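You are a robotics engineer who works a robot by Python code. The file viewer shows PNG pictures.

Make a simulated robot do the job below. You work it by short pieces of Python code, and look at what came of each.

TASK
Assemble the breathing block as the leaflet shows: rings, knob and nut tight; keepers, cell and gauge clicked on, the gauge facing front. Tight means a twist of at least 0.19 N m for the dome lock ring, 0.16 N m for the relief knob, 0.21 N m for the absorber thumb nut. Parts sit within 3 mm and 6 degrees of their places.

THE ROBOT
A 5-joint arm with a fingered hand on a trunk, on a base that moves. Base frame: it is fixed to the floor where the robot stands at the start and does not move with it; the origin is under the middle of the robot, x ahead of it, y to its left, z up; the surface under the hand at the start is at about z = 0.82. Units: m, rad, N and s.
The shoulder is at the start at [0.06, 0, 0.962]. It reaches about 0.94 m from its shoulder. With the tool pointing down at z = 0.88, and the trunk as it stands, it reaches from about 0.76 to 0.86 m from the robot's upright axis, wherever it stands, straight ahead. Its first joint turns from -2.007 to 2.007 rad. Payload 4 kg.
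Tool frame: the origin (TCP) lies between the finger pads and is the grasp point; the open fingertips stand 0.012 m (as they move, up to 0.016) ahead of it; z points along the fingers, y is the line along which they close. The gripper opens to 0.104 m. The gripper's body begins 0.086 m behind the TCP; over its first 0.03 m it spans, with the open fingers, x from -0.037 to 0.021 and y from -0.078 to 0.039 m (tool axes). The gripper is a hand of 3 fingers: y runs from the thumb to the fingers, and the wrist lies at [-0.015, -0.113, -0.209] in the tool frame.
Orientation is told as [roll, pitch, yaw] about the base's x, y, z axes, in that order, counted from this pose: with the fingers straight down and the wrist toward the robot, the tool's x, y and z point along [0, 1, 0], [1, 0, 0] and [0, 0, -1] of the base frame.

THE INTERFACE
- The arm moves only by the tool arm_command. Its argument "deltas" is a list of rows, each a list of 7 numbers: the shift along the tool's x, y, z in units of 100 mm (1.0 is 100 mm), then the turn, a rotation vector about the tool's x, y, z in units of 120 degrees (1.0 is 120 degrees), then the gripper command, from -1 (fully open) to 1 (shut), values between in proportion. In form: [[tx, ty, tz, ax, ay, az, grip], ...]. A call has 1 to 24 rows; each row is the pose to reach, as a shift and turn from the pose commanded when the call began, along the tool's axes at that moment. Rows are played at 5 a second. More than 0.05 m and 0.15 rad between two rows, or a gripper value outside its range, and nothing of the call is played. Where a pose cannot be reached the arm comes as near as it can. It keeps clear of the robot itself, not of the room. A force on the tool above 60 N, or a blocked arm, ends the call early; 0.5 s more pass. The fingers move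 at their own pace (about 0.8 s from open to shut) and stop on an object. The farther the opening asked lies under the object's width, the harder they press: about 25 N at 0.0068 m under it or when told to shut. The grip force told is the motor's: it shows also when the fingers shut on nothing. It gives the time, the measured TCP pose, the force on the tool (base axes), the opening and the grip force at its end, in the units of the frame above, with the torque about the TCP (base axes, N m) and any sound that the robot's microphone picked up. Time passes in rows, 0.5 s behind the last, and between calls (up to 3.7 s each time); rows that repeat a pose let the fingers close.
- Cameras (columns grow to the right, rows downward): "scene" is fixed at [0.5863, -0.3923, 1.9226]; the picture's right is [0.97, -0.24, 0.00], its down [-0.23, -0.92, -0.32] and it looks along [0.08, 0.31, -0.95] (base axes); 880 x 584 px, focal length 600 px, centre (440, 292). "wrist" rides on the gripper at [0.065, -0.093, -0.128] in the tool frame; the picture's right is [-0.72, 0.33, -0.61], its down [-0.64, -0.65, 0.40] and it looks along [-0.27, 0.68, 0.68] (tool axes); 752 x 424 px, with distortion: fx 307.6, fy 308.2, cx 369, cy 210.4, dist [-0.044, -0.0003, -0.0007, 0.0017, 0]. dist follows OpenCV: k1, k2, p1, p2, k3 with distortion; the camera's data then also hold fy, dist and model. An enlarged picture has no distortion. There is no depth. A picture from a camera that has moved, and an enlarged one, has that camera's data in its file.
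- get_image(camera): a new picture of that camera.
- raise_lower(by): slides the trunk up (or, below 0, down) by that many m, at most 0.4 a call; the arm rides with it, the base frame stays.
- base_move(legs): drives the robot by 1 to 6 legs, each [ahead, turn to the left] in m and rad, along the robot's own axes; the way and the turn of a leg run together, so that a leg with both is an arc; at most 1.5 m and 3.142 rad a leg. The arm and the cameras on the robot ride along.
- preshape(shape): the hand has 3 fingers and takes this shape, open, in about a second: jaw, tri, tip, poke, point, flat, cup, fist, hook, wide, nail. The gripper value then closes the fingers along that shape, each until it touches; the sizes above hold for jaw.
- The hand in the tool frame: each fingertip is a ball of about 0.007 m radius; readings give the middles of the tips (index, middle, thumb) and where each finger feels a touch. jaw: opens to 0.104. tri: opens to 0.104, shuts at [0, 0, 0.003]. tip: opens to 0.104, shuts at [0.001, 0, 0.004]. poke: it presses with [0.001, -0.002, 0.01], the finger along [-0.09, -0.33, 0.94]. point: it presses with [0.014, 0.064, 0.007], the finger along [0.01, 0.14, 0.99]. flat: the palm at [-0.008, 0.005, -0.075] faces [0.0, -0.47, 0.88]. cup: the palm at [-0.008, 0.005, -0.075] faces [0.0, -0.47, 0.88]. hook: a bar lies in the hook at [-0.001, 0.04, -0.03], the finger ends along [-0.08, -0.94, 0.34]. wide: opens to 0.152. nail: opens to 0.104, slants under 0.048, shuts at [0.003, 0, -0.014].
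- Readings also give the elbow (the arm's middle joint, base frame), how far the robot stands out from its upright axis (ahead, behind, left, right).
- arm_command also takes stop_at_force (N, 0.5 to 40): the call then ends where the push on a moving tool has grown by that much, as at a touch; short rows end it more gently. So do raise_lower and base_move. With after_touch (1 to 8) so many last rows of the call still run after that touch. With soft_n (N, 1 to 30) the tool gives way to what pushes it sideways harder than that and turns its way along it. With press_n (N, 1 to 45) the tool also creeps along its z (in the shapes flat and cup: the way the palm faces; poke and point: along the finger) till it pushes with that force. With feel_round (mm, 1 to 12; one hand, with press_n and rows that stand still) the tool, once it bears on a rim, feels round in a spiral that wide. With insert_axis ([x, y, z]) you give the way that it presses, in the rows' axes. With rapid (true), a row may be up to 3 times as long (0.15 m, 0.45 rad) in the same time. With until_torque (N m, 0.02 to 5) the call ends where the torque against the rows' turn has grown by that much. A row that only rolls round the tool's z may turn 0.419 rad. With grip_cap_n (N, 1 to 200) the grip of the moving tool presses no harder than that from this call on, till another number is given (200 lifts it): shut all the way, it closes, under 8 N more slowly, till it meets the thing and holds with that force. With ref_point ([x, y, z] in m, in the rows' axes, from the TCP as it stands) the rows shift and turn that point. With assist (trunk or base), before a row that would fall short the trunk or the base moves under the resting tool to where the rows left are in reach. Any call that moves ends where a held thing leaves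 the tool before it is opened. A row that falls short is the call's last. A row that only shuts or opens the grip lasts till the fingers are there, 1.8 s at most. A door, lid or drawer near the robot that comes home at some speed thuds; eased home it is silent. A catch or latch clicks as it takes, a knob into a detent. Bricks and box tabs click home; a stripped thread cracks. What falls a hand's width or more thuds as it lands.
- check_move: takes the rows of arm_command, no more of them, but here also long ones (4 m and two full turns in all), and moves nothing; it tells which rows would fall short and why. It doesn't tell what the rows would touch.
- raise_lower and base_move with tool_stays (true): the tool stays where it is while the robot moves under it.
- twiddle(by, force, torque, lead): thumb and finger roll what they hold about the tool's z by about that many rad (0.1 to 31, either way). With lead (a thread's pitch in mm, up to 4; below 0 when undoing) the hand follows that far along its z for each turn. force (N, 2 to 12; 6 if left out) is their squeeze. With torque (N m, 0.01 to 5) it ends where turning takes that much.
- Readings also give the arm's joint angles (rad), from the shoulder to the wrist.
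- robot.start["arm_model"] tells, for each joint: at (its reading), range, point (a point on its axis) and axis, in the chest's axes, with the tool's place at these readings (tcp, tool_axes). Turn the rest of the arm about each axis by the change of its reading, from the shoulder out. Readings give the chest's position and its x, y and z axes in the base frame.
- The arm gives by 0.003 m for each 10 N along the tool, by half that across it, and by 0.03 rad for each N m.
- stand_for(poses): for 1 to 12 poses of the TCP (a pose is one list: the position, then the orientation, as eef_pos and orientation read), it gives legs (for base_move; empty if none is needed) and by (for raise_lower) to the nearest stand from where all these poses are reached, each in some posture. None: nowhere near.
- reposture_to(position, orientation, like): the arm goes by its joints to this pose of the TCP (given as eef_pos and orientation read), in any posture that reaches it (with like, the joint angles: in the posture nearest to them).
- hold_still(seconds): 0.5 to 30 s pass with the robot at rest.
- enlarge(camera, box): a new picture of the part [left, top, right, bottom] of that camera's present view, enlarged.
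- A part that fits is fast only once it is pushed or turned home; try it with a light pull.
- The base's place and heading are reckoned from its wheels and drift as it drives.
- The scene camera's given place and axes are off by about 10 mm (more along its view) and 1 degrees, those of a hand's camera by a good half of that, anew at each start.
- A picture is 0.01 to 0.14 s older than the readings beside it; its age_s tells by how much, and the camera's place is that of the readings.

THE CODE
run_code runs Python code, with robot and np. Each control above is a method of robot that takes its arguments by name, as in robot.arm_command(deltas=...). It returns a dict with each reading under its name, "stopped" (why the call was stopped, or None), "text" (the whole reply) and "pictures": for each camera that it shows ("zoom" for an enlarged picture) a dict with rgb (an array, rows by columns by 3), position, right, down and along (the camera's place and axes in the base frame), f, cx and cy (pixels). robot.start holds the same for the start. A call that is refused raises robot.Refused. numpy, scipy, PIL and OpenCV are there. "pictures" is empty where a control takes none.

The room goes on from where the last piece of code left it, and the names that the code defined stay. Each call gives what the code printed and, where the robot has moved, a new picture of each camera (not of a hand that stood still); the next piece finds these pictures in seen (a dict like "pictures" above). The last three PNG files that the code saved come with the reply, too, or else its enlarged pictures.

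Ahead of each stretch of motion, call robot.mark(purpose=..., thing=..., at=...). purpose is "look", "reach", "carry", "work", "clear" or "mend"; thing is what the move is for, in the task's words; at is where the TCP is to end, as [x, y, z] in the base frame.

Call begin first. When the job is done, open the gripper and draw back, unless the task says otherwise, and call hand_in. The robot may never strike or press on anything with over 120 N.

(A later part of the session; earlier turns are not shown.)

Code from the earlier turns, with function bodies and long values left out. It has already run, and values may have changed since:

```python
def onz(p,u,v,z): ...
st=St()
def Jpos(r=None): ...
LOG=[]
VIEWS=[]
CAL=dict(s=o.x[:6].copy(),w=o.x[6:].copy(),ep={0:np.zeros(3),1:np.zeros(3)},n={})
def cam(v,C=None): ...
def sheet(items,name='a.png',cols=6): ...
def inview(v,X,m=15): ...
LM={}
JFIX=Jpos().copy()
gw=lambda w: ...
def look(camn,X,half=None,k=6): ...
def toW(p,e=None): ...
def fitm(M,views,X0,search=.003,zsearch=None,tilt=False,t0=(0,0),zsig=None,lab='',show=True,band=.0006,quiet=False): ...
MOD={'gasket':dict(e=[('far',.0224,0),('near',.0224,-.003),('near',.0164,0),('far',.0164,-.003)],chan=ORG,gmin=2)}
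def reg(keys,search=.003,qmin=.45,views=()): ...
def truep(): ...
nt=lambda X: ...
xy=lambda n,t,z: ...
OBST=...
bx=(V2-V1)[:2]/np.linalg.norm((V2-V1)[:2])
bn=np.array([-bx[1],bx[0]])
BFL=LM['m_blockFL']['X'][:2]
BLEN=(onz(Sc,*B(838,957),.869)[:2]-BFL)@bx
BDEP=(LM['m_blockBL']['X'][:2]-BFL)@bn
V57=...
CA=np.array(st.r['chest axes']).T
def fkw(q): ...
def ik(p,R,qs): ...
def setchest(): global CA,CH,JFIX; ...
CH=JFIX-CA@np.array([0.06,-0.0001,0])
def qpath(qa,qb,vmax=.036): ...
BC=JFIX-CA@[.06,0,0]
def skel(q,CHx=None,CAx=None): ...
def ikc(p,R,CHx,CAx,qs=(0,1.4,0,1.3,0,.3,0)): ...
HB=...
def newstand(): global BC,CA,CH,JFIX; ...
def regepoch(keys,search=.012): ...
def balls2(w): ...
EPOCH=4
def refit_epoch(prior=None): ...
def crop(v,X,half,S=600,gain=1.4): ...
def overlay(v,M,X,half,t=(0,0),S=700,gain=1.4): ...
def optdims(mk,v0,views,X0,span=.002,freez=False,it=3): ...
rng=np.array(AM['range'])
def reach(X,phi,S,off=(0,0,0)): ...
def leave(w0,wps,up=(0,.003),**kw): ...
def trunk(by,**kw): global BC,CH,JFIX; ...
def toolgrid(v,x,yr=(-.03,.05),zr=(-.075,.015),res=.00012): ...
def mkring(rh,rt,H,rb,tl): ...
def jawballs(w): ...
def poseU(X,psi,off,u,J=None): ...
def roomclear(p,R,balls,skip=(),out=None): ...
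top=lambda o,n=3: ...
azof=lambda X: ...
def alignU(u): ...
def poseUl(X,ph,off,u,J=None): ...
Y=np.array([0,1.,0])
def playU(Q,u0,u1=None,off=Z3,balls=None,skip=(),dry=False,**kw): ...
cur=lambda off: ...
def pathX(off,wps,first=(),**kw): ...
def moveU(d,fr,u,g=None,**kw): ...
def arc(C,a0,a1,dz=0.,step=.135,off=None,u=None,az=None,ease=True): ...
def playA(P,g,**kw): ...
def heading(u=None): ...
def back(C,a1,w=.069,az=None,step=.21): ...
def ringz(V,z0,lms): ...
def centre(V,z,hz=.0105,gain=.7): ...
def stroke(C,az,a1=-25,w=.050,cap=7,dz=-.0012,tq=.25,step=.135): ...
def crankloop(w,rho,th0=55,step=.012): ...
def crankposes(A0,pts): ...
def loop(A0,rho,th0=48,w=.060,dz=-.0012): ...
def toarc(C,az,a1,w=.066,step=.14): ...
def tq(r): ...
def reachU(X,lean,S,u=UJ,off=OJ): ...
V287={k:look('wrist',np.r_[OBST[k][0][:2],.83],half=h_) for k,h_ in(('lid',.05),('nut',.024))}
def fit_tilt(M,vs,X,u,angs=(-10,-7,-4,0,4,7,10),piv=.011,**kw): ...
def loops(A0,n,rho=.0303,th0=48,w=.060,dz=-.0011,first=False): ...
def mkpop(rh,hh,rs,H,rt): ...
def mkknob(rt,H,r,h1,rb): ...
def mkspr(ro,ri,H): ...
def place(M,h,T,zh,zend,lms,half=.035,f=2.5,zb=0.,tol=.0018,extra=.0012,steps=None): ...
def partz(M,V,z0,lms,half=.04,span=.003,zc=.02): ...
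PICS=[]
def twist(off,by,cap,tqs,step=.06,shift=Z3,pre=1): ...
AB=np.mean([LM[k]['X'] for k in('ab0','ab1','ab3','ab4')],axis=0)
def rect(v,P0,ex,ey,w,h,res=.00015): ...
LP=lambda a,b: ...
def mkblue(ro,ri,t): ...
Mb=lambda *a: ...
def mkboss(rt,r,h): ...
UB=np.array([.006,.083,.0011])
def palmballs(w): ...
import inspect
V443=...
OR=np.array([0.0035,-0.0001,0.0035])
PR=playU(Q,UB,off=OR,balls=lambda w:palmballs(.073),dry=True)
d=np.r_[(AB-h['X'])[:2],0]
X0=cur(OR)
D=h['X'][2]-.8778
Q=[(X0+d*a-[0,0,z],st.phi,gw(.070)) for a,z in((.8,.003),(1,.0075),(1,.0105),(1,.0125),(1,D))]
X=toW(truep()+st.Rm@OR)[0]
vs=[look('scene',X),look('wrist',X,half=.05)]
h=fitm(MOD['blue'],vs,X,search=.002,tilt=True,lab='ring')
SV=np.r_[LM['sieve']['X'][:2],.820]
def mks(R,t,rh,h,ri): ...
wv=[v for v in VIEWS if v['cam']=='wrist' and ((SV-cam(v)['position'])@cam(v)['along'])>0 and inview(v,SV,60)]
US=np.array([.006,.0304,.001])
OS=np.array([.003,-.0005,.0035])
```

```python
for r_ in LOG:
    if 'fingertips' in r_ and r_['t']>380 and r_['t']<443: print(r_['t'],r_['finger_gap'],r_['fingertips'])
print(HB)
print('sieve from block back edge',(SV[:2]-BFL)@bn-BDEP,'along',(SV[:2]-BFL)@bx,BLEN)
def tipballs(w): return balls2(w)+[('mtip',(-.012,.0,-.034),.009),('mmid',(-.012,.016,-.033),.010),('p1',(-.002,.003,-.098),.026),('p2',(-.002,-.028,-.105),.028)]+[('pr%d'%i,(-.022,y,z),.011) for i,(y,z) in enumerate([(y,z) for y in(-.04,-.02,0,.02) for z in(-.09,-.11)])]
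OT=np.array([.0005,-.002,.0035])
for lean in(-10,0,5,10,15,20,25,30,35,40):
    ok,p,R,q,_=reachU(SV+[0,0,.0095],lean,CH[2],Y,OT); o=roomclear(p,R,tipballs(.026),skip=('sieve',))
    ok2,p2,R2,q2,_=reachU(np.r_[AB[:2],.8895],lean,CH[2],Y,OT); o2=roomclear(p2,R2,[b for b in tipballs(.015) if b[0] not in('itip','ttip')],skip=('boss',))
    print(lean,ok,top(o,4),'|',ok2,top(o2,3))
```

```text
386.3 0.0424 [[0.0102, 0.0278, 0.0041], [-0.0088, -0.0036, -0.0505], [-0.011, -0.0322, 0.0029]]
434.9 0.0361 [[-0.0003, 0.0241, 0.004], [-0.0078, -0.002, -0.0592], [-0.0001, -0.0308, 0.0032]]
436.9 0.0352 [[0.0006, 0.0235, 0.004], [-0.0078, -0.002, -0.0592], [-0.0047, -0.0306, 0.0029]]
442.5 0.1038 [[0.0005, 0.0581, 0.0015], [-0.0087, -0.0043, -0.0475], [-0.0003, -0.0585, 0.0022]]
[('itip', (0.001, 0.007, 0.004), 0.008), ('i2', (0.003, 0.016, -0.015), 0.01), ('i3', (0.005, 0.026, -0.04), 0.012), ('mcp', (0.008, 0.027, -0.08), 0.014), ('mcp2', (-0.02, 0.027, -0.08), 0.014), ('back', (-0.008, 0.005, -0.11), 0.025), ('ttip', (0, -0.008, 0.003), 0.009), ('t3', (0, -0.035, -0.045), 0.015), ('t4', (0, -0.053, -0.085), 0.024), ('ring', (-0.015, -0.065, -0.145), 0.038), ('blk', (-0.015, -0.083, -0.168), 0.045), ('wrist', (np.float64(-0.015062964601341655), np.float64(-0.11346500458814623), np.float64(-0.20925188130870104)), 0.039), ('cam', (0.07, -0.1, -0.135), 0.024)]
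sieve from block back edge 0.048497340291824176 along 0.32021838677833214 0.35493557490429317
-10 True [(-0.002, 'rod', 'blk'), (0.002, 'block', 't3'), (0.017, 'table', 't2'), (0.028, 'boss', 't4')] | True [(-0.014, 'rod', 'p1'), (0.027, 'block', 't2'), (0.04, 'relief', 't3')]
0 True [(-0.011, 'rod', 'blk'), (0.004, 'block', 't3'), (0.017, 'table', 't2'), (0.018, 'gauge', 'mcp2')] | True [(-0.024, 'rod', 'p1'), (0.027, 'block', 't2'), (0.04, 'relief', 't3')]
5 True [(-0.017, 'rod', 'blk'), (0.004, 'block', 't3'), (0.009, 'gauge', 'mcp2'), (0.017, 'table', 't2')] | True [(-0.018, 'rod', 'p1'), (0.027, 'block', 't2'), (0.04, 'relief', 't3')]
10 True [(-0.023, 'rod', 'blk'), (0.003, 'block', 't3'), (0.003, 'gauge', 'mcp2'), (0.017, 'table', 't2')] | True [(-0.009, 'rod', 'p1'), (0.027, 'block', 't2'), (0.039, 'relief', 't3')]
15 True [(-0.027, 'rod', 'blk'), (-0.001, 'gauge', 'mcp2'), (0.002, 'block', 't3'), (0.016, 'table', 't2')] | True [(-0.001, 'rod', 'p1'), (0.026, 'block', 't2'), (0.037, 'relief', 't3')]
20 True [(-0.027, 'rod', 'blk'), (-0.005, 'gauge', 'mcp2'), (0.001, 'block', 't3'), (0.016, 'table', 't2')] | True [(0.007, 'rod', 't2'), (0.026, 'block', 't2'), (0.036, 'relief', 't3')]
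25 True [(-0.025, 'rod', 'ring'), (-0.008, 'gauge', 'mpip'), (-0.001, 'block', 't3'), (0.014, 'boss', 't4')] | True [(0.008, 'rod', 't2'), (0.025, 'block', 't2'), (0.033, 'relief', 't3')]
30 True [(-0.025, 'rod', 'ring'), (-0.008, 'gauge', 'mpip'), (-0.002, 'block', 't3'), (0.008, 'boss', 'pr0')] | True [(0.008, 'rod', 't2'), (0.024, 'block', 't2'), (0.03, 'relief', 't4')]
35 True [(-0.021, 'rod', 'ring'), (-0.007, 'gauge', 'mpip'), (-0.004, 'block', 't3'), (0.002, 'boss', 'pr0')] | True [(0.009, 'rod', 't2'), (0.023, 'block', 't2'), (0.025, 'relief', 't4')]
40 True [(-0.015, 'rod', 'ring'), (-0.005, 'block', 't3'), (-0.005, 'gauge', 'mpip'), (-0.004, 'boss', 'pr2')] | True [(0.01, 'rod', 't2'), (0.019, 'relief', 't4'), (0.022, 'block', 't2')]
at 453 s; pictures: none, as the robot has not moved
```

```python
import types
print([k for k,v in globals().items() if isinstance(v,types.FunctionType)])
print({k:v for k,v in st.r.items() if k not in('pictures','text')})
print(CH,CA,JFIX,BC if 'BC' in globals() else None, CAL['ep'])
print(nt(toW(JFIX)[0]))
```

```text
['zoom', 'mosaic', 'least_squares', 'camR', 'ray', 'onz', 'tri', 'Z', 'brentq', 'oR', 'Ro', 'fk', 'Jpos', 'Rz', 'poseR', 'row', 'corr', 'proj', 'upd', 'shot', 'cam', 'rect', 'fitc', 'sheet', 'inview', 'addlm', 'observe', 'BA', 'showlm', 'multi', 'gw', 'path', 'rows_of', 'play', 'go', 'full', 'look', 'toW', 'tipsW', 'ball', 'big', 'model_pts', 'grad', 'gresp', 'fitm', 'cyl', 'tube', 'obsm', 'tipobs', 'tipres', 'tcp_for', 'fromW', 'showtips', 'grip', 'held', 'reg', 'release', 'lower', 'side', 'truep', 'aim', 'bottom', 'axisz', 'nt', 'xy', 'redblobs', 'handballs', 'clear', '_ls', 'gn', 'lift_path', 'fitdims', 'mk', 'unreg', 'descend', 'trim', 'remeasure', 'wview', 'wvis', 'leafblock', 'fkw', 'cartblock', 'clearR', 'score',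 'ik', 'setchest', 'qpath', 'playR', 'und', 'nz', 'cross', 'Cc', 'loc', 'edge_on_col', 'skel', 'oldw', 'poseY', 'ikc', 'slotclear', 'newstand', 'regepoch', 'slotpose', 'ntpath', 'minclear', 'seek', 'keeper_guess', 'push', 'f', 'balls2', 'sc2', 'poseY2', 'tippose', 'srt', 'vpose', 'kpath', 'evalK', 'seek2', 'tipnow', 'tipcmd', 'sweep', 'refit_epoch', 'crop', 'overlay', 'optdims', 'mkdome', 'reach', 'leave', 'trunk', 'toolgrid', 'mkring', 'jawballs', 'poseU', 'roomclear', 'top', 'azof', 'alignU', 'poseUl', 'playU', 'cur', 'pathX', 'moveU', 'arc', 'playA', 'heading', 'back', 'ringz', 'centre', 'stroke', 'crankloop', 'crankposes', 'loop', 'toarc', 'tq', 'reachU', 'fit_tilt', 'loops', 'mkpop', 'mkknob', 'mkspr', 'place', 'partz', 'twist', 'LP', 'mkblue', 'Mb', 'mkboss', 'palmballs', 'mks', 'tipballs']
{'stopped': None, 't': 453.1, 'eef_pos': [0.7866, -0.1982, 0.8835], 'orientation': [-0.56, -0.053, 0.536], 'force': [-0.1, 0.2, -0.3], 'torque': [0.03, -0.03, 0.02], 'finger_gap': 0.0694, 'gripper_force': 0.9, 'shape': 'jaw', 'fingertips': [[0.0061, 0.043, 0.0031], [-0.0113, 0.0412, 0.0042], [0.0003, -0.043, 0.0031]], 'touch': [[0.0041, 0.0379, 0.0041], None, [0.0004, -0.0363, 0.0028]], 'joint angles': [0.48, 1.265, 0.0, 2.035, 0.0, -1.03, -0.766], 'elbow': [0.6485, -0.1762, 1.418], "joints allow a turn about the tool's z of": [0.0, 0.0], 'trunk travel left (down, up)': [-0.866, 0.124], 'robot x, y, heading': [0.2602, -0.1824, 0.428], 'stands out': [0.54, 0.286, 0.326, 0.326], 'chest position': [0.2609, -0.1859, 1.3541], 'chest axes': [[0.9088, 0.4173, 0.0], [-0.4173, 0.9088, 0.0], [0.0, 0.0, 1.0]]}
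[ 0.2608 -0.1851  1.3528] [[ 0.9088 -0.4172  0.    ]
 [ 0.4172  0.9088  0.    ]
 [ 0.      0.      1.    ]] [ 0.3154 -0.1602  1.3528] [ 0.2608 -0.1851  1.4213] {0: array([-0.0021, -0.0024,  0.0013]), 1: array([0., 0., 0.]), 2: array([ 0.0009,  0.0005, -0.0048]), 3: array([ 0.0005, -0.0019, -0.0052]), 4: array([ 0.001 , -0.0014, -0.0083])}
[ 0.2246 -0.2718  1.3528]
at 453 s; pictures: none, as the robot has not moved
```

```python
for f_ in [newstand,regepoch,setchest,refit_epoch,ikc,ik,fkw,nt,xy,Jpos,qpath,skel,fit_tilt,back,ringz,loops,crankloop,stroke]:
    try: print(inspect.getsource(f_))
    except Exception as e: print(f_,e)
last=None
for r_ in LOG:
    b=r_.get('robot x, y, heading')
    if b is not None and (last is None or np.abs(np.array(b)-last).max()>.01): print(r_['t'],b,nt(np.r_[b[:2],0]),r_['stands out'],r_['stopped']); last=np.array(b)
cs=cam(V443['ab']); 
v=dict(robot.get_image(camera='scene')['pictures']['scene']); v.update(cam='scene',epoch=EPOCH,t=st.r['t'],r=LOG[-1]); c=cam(v)
for uv in[(268,226),(550,583),(502,62)]: print(uv,nt(onz(c,uv,.82)))
print(rng)
```

```text
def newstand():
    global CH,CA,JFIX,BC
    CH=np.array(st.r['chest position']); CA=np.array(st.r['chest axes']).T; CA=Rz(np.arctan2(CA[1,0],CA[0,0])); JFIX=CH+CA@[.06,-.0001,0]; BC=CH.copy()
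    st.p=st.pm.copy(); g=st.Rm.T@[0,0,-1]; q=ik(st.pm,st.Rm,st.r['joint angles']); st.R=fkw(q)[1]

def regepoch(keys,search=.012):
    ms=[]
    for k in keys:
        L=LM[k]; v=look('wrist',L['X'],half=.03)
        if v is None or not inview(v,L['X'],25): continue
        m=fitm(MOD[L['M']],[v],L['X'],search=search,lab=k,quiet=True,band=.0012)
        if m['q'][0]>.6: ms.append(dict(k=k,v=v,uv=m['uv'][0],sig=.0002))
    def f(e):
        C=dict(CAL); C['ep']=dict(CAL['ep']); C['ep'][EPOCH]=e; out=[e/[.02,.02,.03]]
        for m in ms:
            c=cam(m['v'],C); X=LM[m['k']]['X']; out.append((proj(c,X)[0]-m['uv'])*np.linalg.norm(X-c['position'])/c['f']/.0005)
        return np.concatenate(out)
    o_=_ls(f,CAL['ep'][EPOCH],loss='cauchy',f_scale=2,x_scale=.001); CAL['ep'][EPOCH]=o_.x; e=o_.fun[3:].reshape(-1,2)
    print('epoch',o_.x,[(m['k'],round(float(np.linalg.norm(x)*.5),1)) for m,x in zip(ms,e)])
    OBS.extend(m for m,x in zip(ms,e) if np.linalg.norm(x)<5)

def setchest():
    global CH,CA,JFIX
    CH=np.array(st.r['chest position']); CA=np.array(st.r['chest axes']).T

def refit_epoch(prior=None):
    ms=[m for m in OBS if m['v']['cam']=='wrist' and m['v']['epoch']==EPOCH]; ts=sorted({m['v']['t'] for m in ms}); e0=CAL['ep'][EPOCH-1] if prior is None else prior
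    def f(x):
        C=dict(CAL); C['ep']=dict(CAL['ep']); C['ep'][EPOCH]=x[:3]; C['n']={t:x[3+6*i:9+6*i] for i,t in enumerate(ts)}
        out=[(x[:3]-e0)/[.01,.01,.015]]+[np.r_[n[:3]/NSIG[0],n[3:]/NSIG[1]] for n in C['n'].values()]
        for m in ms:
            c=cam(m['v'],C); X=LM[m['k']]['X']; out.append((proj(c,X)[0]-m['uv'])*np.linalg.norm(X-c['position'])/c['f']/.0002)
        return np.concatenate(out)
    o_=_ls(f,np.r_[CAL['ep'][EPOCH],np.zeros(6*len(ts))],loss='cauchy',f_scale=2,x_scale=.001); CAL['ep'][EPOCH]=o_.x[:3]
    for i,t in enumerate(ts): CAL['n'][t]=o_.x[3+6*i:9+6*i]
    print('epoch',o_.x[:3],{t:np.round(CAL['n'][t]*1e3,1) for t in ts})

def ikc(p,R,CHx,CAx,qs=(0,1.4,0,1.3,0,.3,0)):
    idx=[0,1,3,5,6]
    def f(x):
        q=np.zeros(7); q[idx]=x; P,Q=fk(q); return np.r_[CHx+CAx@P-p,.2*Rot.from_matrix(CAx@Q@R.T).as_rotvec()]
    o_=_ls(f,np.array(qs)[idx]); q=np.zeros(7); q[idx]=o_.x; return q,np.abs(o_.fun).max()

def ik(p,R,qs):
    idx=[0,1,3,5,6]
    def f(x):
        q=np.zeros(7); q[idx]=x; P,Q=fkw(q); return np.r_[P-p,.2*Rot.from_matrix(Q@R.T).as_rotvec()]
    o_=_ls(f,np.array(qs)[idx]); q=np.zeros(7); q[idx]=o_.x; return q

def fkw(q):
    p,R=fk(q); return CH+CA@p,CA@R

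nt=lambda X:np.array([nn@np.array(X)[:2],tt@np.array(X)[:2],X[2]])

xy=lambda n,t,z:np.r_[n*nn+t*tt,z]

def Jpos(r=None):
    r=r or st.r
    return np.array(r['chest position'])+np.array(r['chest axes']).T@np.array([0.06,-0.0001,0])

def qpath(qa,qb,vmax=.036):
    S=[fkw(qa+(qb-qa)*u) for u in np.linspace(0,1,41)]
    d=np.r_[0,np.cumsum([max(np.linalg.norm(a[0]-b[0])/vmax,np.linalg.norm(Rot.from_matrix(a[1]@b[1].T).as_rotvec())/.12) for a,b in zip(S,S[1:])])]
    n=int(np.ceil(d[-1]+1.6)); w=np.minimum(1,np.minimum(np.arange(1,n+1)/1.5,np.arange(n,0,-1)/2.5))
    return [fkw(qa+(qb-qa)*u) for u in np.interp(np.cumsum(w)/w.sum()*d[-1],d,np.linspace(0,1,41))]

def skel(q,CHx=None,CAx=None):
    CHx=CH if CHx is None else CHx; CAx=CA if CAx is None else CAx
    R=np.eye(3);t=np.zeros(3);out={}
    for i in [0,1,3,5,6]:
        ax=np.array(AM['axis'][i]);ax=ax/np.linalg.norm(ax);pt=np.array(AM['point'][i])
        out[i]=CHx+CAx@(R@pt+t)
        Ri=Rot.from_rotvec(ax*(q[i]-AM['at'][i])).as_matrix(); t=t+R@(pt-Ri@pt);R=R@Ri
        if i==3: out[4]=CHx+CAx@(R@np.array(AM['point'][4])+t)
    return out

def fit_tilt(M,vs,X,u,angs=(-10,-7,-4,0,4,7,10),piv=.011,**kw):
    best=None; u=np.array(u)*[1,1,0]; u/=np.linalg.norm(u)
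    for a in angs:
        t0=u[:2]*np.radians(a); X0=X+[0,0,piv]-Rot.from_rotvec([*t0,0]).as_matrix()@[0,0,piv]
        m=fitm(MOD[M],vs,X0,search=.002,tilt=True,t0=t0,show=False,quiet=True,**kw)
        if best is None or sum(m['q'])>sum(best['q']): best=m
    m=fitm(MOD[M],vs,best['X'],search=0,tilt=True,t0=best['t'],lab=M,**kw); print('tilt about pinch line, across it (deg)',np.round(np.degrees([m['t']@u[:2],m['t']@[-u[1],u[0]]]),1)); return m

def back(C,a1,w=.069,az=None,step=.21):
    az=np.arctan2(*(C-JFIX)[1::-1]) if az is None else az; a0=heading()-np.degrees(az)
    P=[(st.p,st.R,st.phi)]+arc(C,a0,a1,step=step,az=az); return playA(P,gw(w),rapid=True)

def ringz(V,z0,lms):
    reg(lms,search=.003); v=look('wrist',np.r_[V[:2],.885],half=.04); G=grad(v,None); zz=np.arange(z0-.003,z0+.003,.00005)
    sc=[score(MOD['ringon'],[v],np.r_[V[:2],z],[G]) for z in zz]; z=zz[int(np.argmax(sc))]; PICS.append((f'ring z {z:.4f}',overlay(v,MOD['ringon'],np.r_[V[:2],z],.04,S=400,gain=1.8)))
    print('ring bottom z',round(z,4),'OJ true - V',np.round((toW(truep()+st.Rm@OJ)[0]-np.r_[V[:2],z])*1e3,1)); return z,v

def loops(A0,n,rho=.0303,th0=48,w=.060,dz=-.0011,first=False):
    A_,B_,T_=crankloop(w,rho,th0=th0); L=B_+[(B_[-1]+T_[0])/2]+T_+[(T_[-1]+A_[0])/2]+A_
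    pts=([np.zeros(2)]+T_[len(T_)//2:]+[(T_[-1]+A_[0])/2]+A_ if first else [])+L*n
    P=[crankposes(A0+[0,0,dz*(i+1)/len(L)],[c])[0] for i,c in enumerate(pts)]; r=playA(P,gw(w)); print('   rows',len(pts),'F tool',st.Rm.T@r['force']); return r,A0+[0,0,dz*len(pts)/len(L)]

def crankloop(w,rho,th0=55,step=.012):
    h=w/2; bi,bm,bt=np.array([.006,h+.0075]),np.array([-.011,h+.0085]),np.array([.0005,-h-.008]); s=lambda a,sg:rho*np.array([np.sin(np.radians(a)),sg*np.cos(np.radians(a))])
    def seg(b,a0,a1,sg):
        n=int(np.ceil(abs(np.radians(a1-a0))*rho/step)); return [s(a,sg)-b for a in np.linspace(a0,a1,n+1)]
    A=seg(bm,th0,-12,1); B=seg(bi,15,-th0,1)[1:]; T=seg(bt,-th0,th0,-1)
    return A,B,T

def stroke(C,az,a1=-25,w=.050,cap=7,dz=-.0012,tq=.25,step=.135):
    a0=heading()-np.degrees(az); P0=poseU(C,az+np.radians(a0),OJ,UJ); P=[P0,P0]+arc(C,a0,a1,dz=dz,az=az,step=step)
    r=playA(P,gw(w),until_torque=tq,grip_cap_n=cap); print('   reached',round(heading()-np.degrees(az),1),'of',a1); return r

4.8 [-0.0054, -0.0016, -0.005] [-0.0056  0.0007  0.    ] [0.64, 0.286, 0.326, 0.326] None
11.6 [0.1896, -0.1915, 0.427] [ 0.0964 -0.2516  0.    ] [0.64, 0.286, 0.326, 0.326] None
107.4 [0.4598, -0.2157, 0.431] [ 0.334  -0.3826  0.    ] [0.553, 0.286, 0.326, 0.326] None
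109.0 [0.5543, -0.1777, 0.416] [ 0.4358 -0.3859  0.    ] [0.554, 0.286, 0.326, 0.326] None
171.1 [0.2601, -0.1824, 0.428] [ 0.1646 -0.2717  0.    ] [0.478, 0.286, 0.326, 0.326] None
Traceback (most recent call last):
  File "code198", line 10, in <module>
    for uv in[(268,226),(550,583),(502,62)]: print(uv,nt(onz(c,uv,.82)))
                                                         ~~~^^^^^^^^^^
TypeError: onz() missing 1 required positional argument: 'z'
at 453 s; pictures: none, as the robot has not moved
```

```python
PICS.clear()
def wviews(X,maxd=.45,minf=400):
    return [v for v in VIEWS if v['cam']=='wrist' and ((X-cam(v)['position'])@cam(v)['along'])>0 and inview(v,X,50) and np.linalg.norm(X-cam(v)['position'])<maxd and v['f']>minf]
its=[]
for k,X,hf in(('tube',OBST['tube'][0]+[0,0,.04],.07),('gauge',OBST['gauge'][0]-[0,0,.01],.05),('cart',OBST['cart'][0]-[0,0,.03],.05),('lid',OBST['lid'][0]-[0,0,.01],.05),('cell',OBST['cell'][0]-[0,0,.018],.03),('nut',OBST['nut'][0]-[0,0,.008],.03)):
    W=wviews(X); W.sort(key=lambda v:np.linalg.norm(X-cam(v)['position'])/v['f']); seen_=set(); n=0
    for v in W:
        if v['t'] in seen_: continue
        seen_.add(v['t']); its.append((f"{k} {v['t']} {VIEWS.index(v) if False else [id(a) for a in VIEWS].index(id(v))}",crop(v,X,hf,S=300))); n+=1
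        if n==6: break
    while n<6: its.append(('',np.zeros((300,300,3),np.uint8))); n+=1
sheet(its,'a.png')
```

```text
at 453 s; pictures: a.png
```

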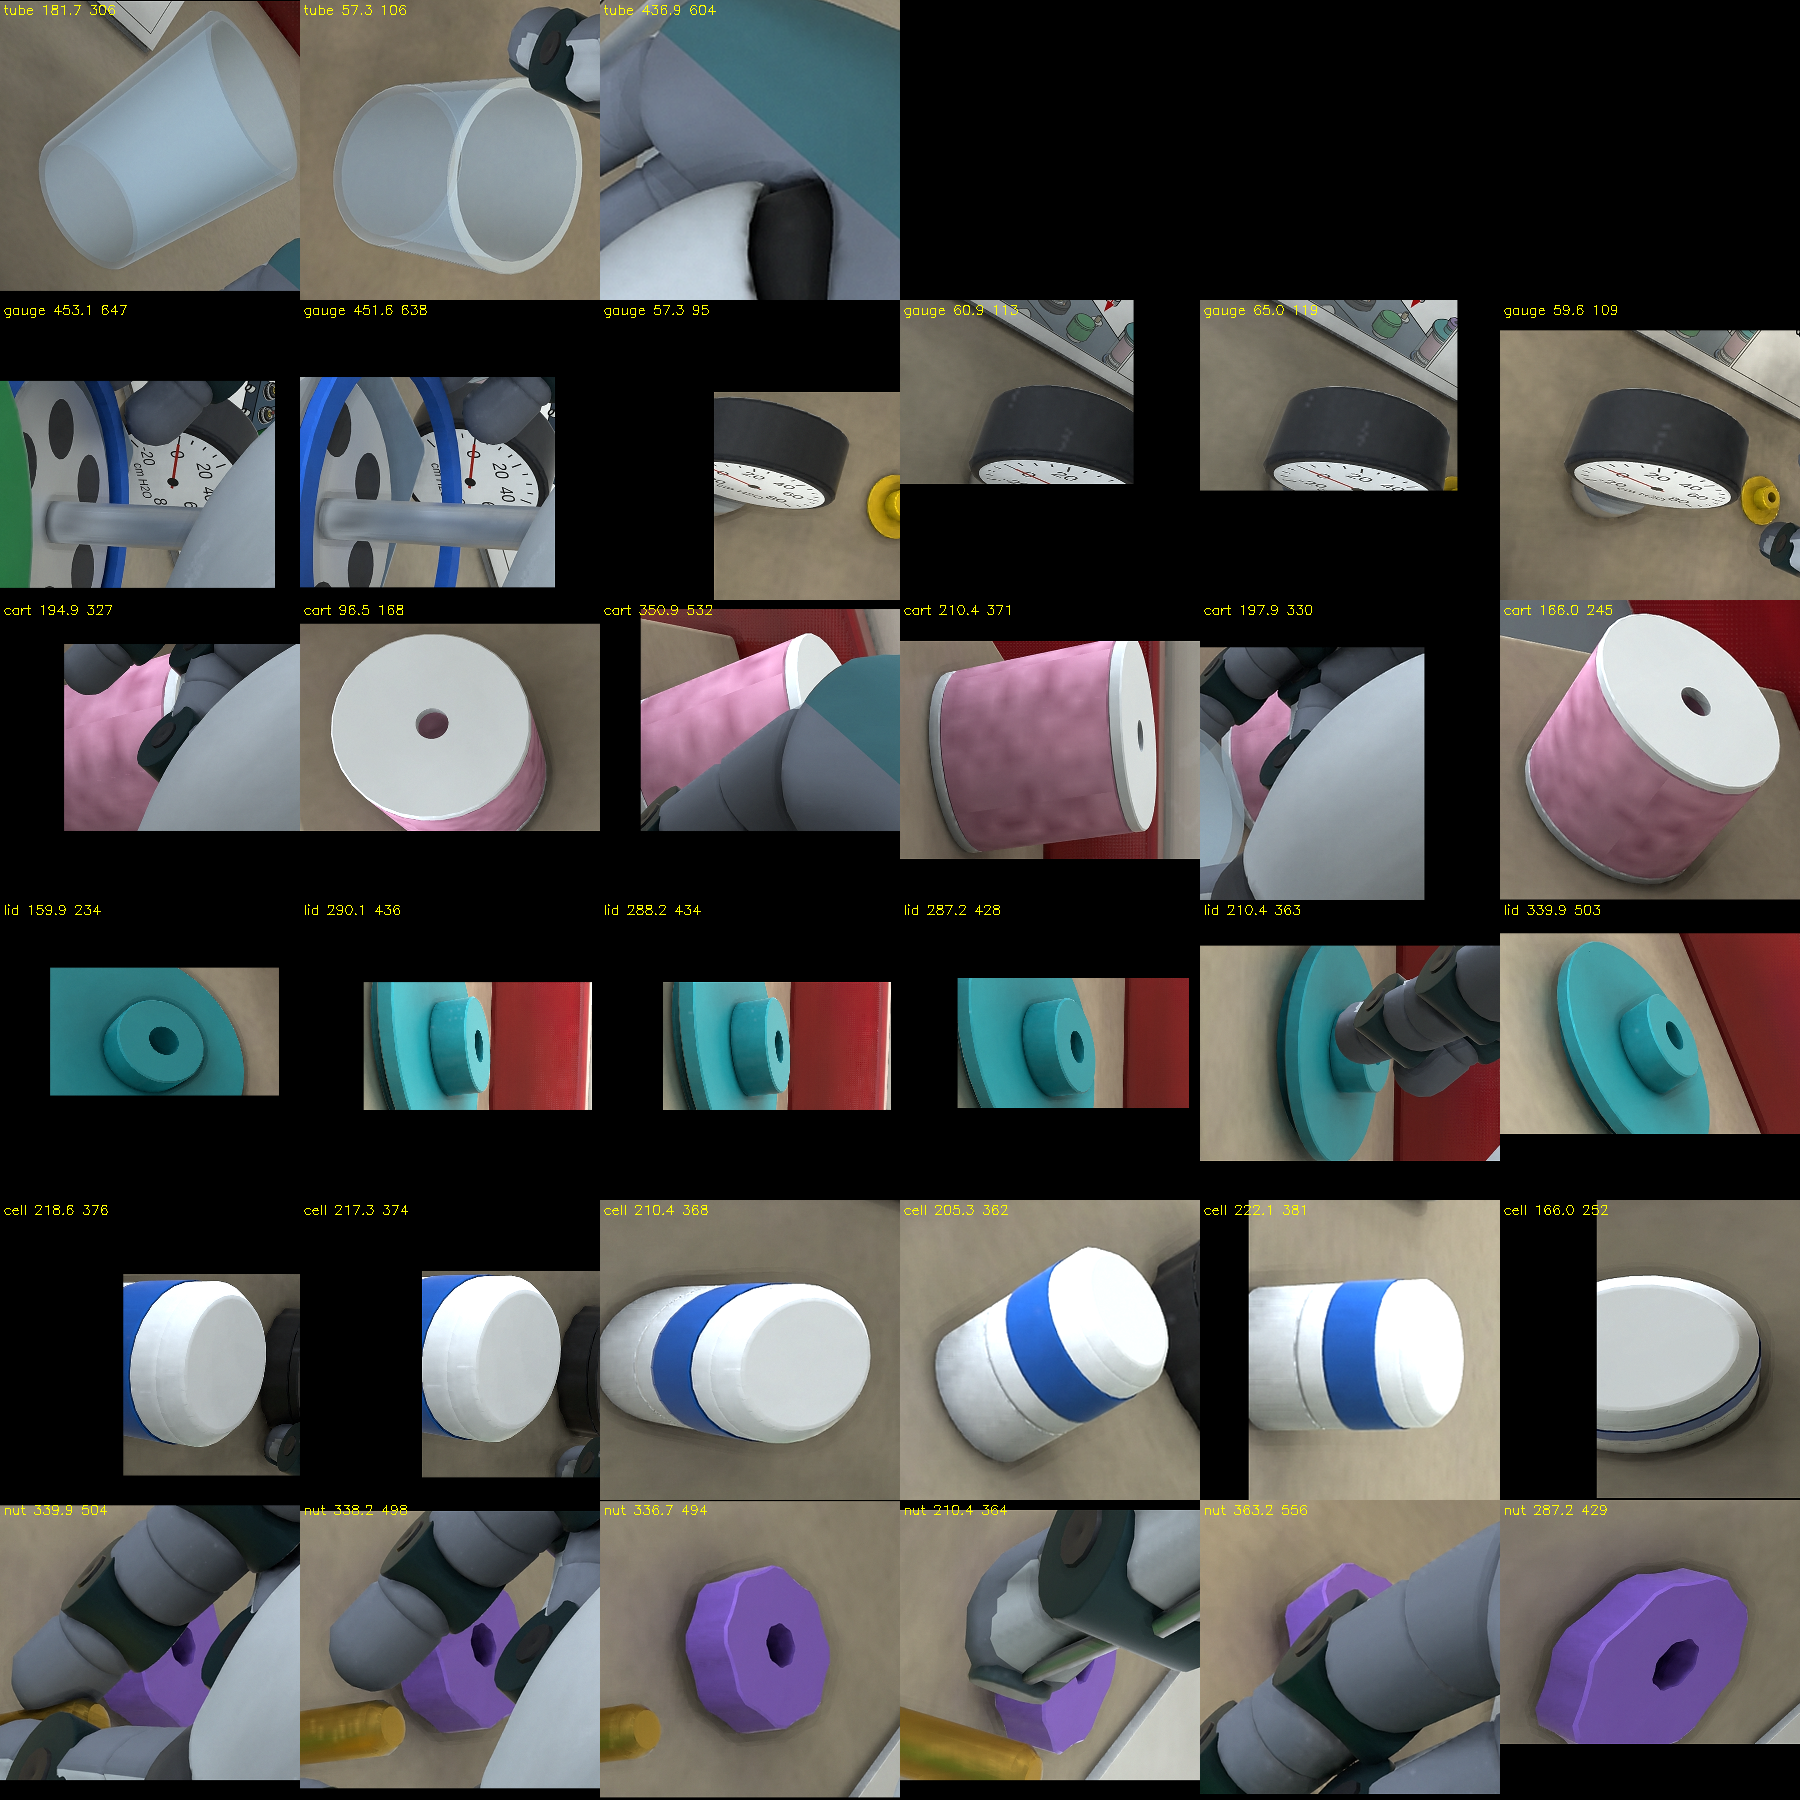

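```python
PICS.clear()
def dims(name,mk,v0,views,X0,half,span=.002):
    w,Xs=optdims(mk,v0,views,X0,span=span); MOD[name]=mk(*w)
    for v,X in zip(views,Xs): PICS.append((name+str(v['t']),overlay(v,MOD[name],X,half,S=480,gain=1.3)))
    m=fitm(MOD[name],views,np.mean(Xs,0),search=.002,lab=name,show=False); return w,m['X']
wS,SV=dims('sieve',mks,[.0284,.0022,.0077,.012,.0047],[V443['sieve'],V57['sieve']],SV,.035,span=.0015)
def mkc(R,h,ri): return dict(e=[('all',ri,h),('far',R-.0004,h),('near',R,h-.003),('near',R,.003),('near',R-.0003,0),('side',R,.004,h-.004)],gmin=.8)
wC,CT=dims('cart',mkc,[.028,.061,.0047],[V443['cart'],VIEWS[371],VIEWS[245]],np.r_[LM['cart']['X'][:2],.82],.05)
def mkt(R,ri,h): return dict(e=[('all',R,h),('all',ri,h),('all',R,0),('all',ri,0),('side',R,.004,h-.004)],gmin=.5)
wT,TB=dims('tube',mkt,[.0365,.032,.088],[V443['tube'],VIEWS[306],VIEWS[106]],np.r_[OBST['tube'][0][:2],.82],.07,span=.004)
def mkl(R,z0,z1,rb,h,ri): return dict(e=[('all',ri,h),('all',rb,h),('near',rb,z1),('side',rb,z1+.001,h-.001),('all',R,z1),('near',R,z0)],gmin=.7)
wL,LD=dims('lid',mkl,[.0375,.006,.010,.014,.023,.0047],[V443['lid'],VIEWS[503],V287['lid']],np.r_[LM['lid']['X'][:2],.82],.045)
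sheet(PICS,'a.png',cols=4)
```

```text
dims mm [28.48  2.93  7.82 11.65  4.7 ] [array([ 0.8826, -0.1498,  0.82  ]), array([ 0.8827, -0.1497,  0.82  ])]
sieve [ 0.8827 -0.1497  0.8198] tilt deg [0. 0.] q [0.78 0.79]
dims mm [29.13 61.    4.7 ] [array([0.906 , 0.3833, 0.82  ]), array([0.9069, 0.3842, 0.82  ]), array([0.9074, 0.3821, 0.82  ])]
cart [0.9059 0.3831 0.8202] tilt deg [-0. -0.] q [0.75 0.52 0.16]
dims mm [36.3 36.2 88. ] [array([ 0.8754, -0.3504,  0.82  ]), array([ 0.8775, -0.3529,  0.82  ]), array([ 0.876, -0.353,  0.82 ])]
tube [ 0.8754 -0.3518  0.8217] tilt deg [-0.  0.] q [0.21 0.25 0.5 ]
dims mm [37.5   6.1  11.   13.97 23.    4.7 ] [array([0.9636, 0.2619, 0.82  ]), array([0.9636, 0.262 , 0.82  ]), array([0.9636, 0.2618, 0.82  ])]
lid [0.9637 0.262  0.82  ] tilt deg [0. 0.] q [0.79 0.57 0.62]
at 453 s; pictures: a.png
```

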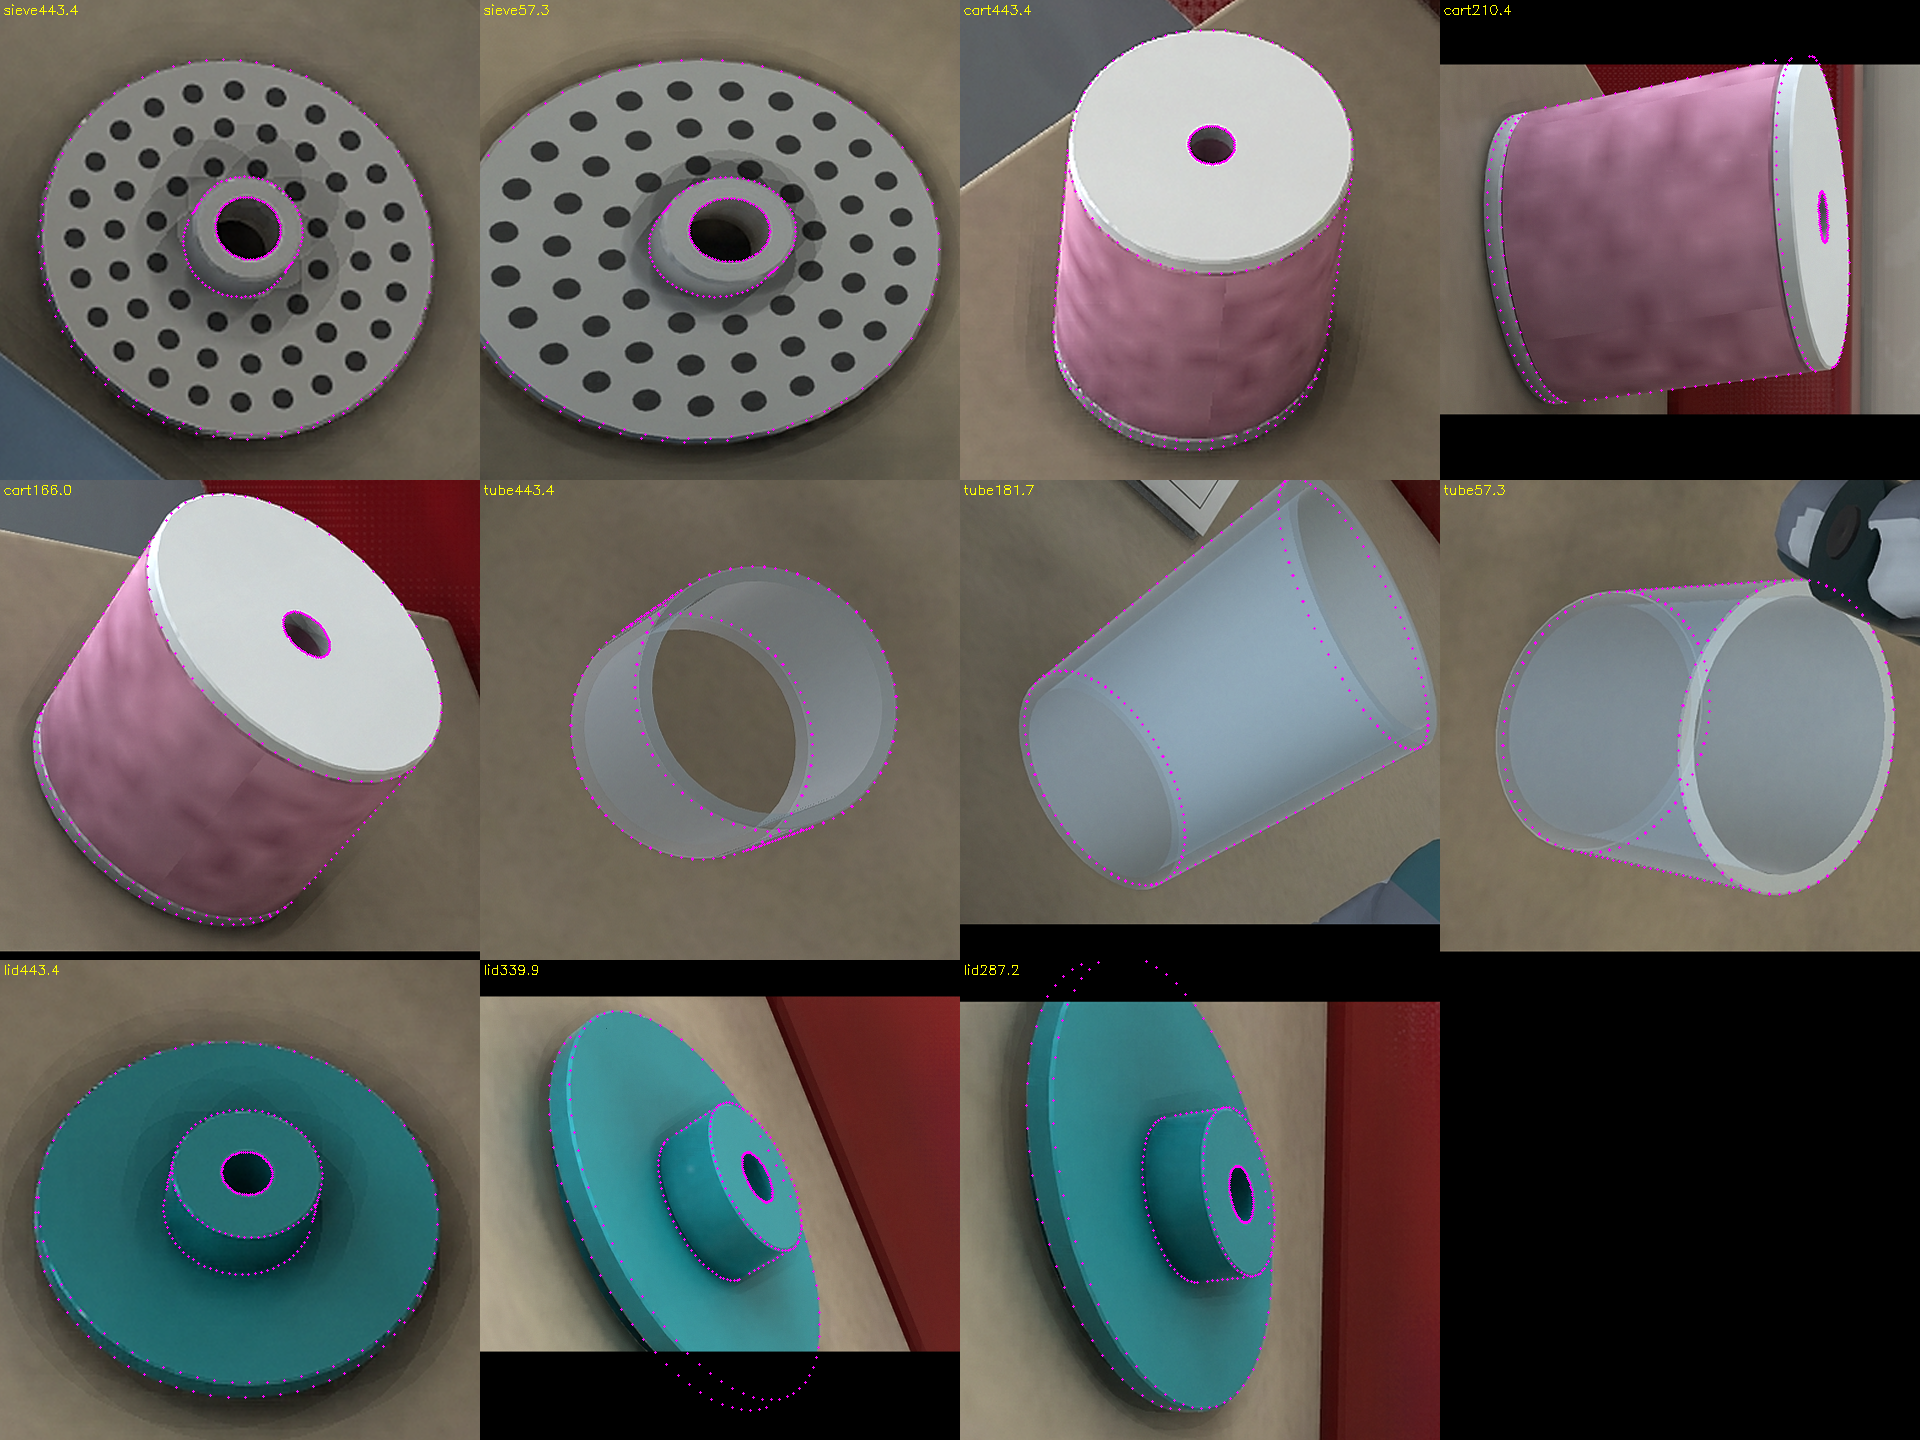

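```python
PICS.clear()
wT,TB=dims('tube',mkt,[.0363,.0323,.092],[V443['tube'],VIEWS[306],VIEWS[106]],np.array([.8754,-.351,.82]),.07,span=.0015)
def mkcell(R,h,rt,zb0,zb1): return dict(e=[('far',rt,h),('near',R+.0002,zb0),('near',R+.0002,zb1),('side',R,.002,h-.005),('near',R-.0004,0)],gmin=.6)
wE,CE=dims('cell',mkcell,[.0135,.0365,.012,.017,.026],[V443['cell'],VIEWS[368],VIEWS[362]],np.r_[OBST['cell'][0][:2],.82],.028,span=.002)
sheet(PICS,'a.png',cols=3)
for uv in[(268,226),(550,583),(502,62)]: print(uv,nt(onz(c,*uv,.82)))
print(rng)
```

```text
dims mm [35.78 31.7  91.62] [array([ 0.8749, -0.3504,  0.82  ]), array([ 0.8739, -0.3513,  0.82  ]), array([ 0.8748, -0.3505,  0.82  ])]
tube [ 0.8748 -0.3504  0.8199] tilt deg [ 0. -0.] q [0.77 0.34 0.79]
dims mm [13.5  36.67 12.2  16.57 26.2 ] [array([0.7563, 0.1499, 0.82  ]), array([0.7532, 0.1467, 0.82  ]), array([0.7601, 0.1496, 0.82  ])]
cell [0.7561 0.1486 0.8223] tilt deg [-0.  0.] q [0.42 0.2  0.24]
(268, 226) [0.4361 0.0376 0.82  ]
(550, 583) [ 0.4368 -0.8102  0.82  ]
(502, 62) [1.0771 0.0484 0.82  ]
[[-1.9548  1.9548]
 [-0.3142  2.7053]
 [ 0.      0.    ]
 [ 0.0349  2.5656]
 [ 0.      0.    ]
 [-2.0071  2.0071]
 [-3.002   3.002 ]]
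at 453 s; pictures: a.png
```

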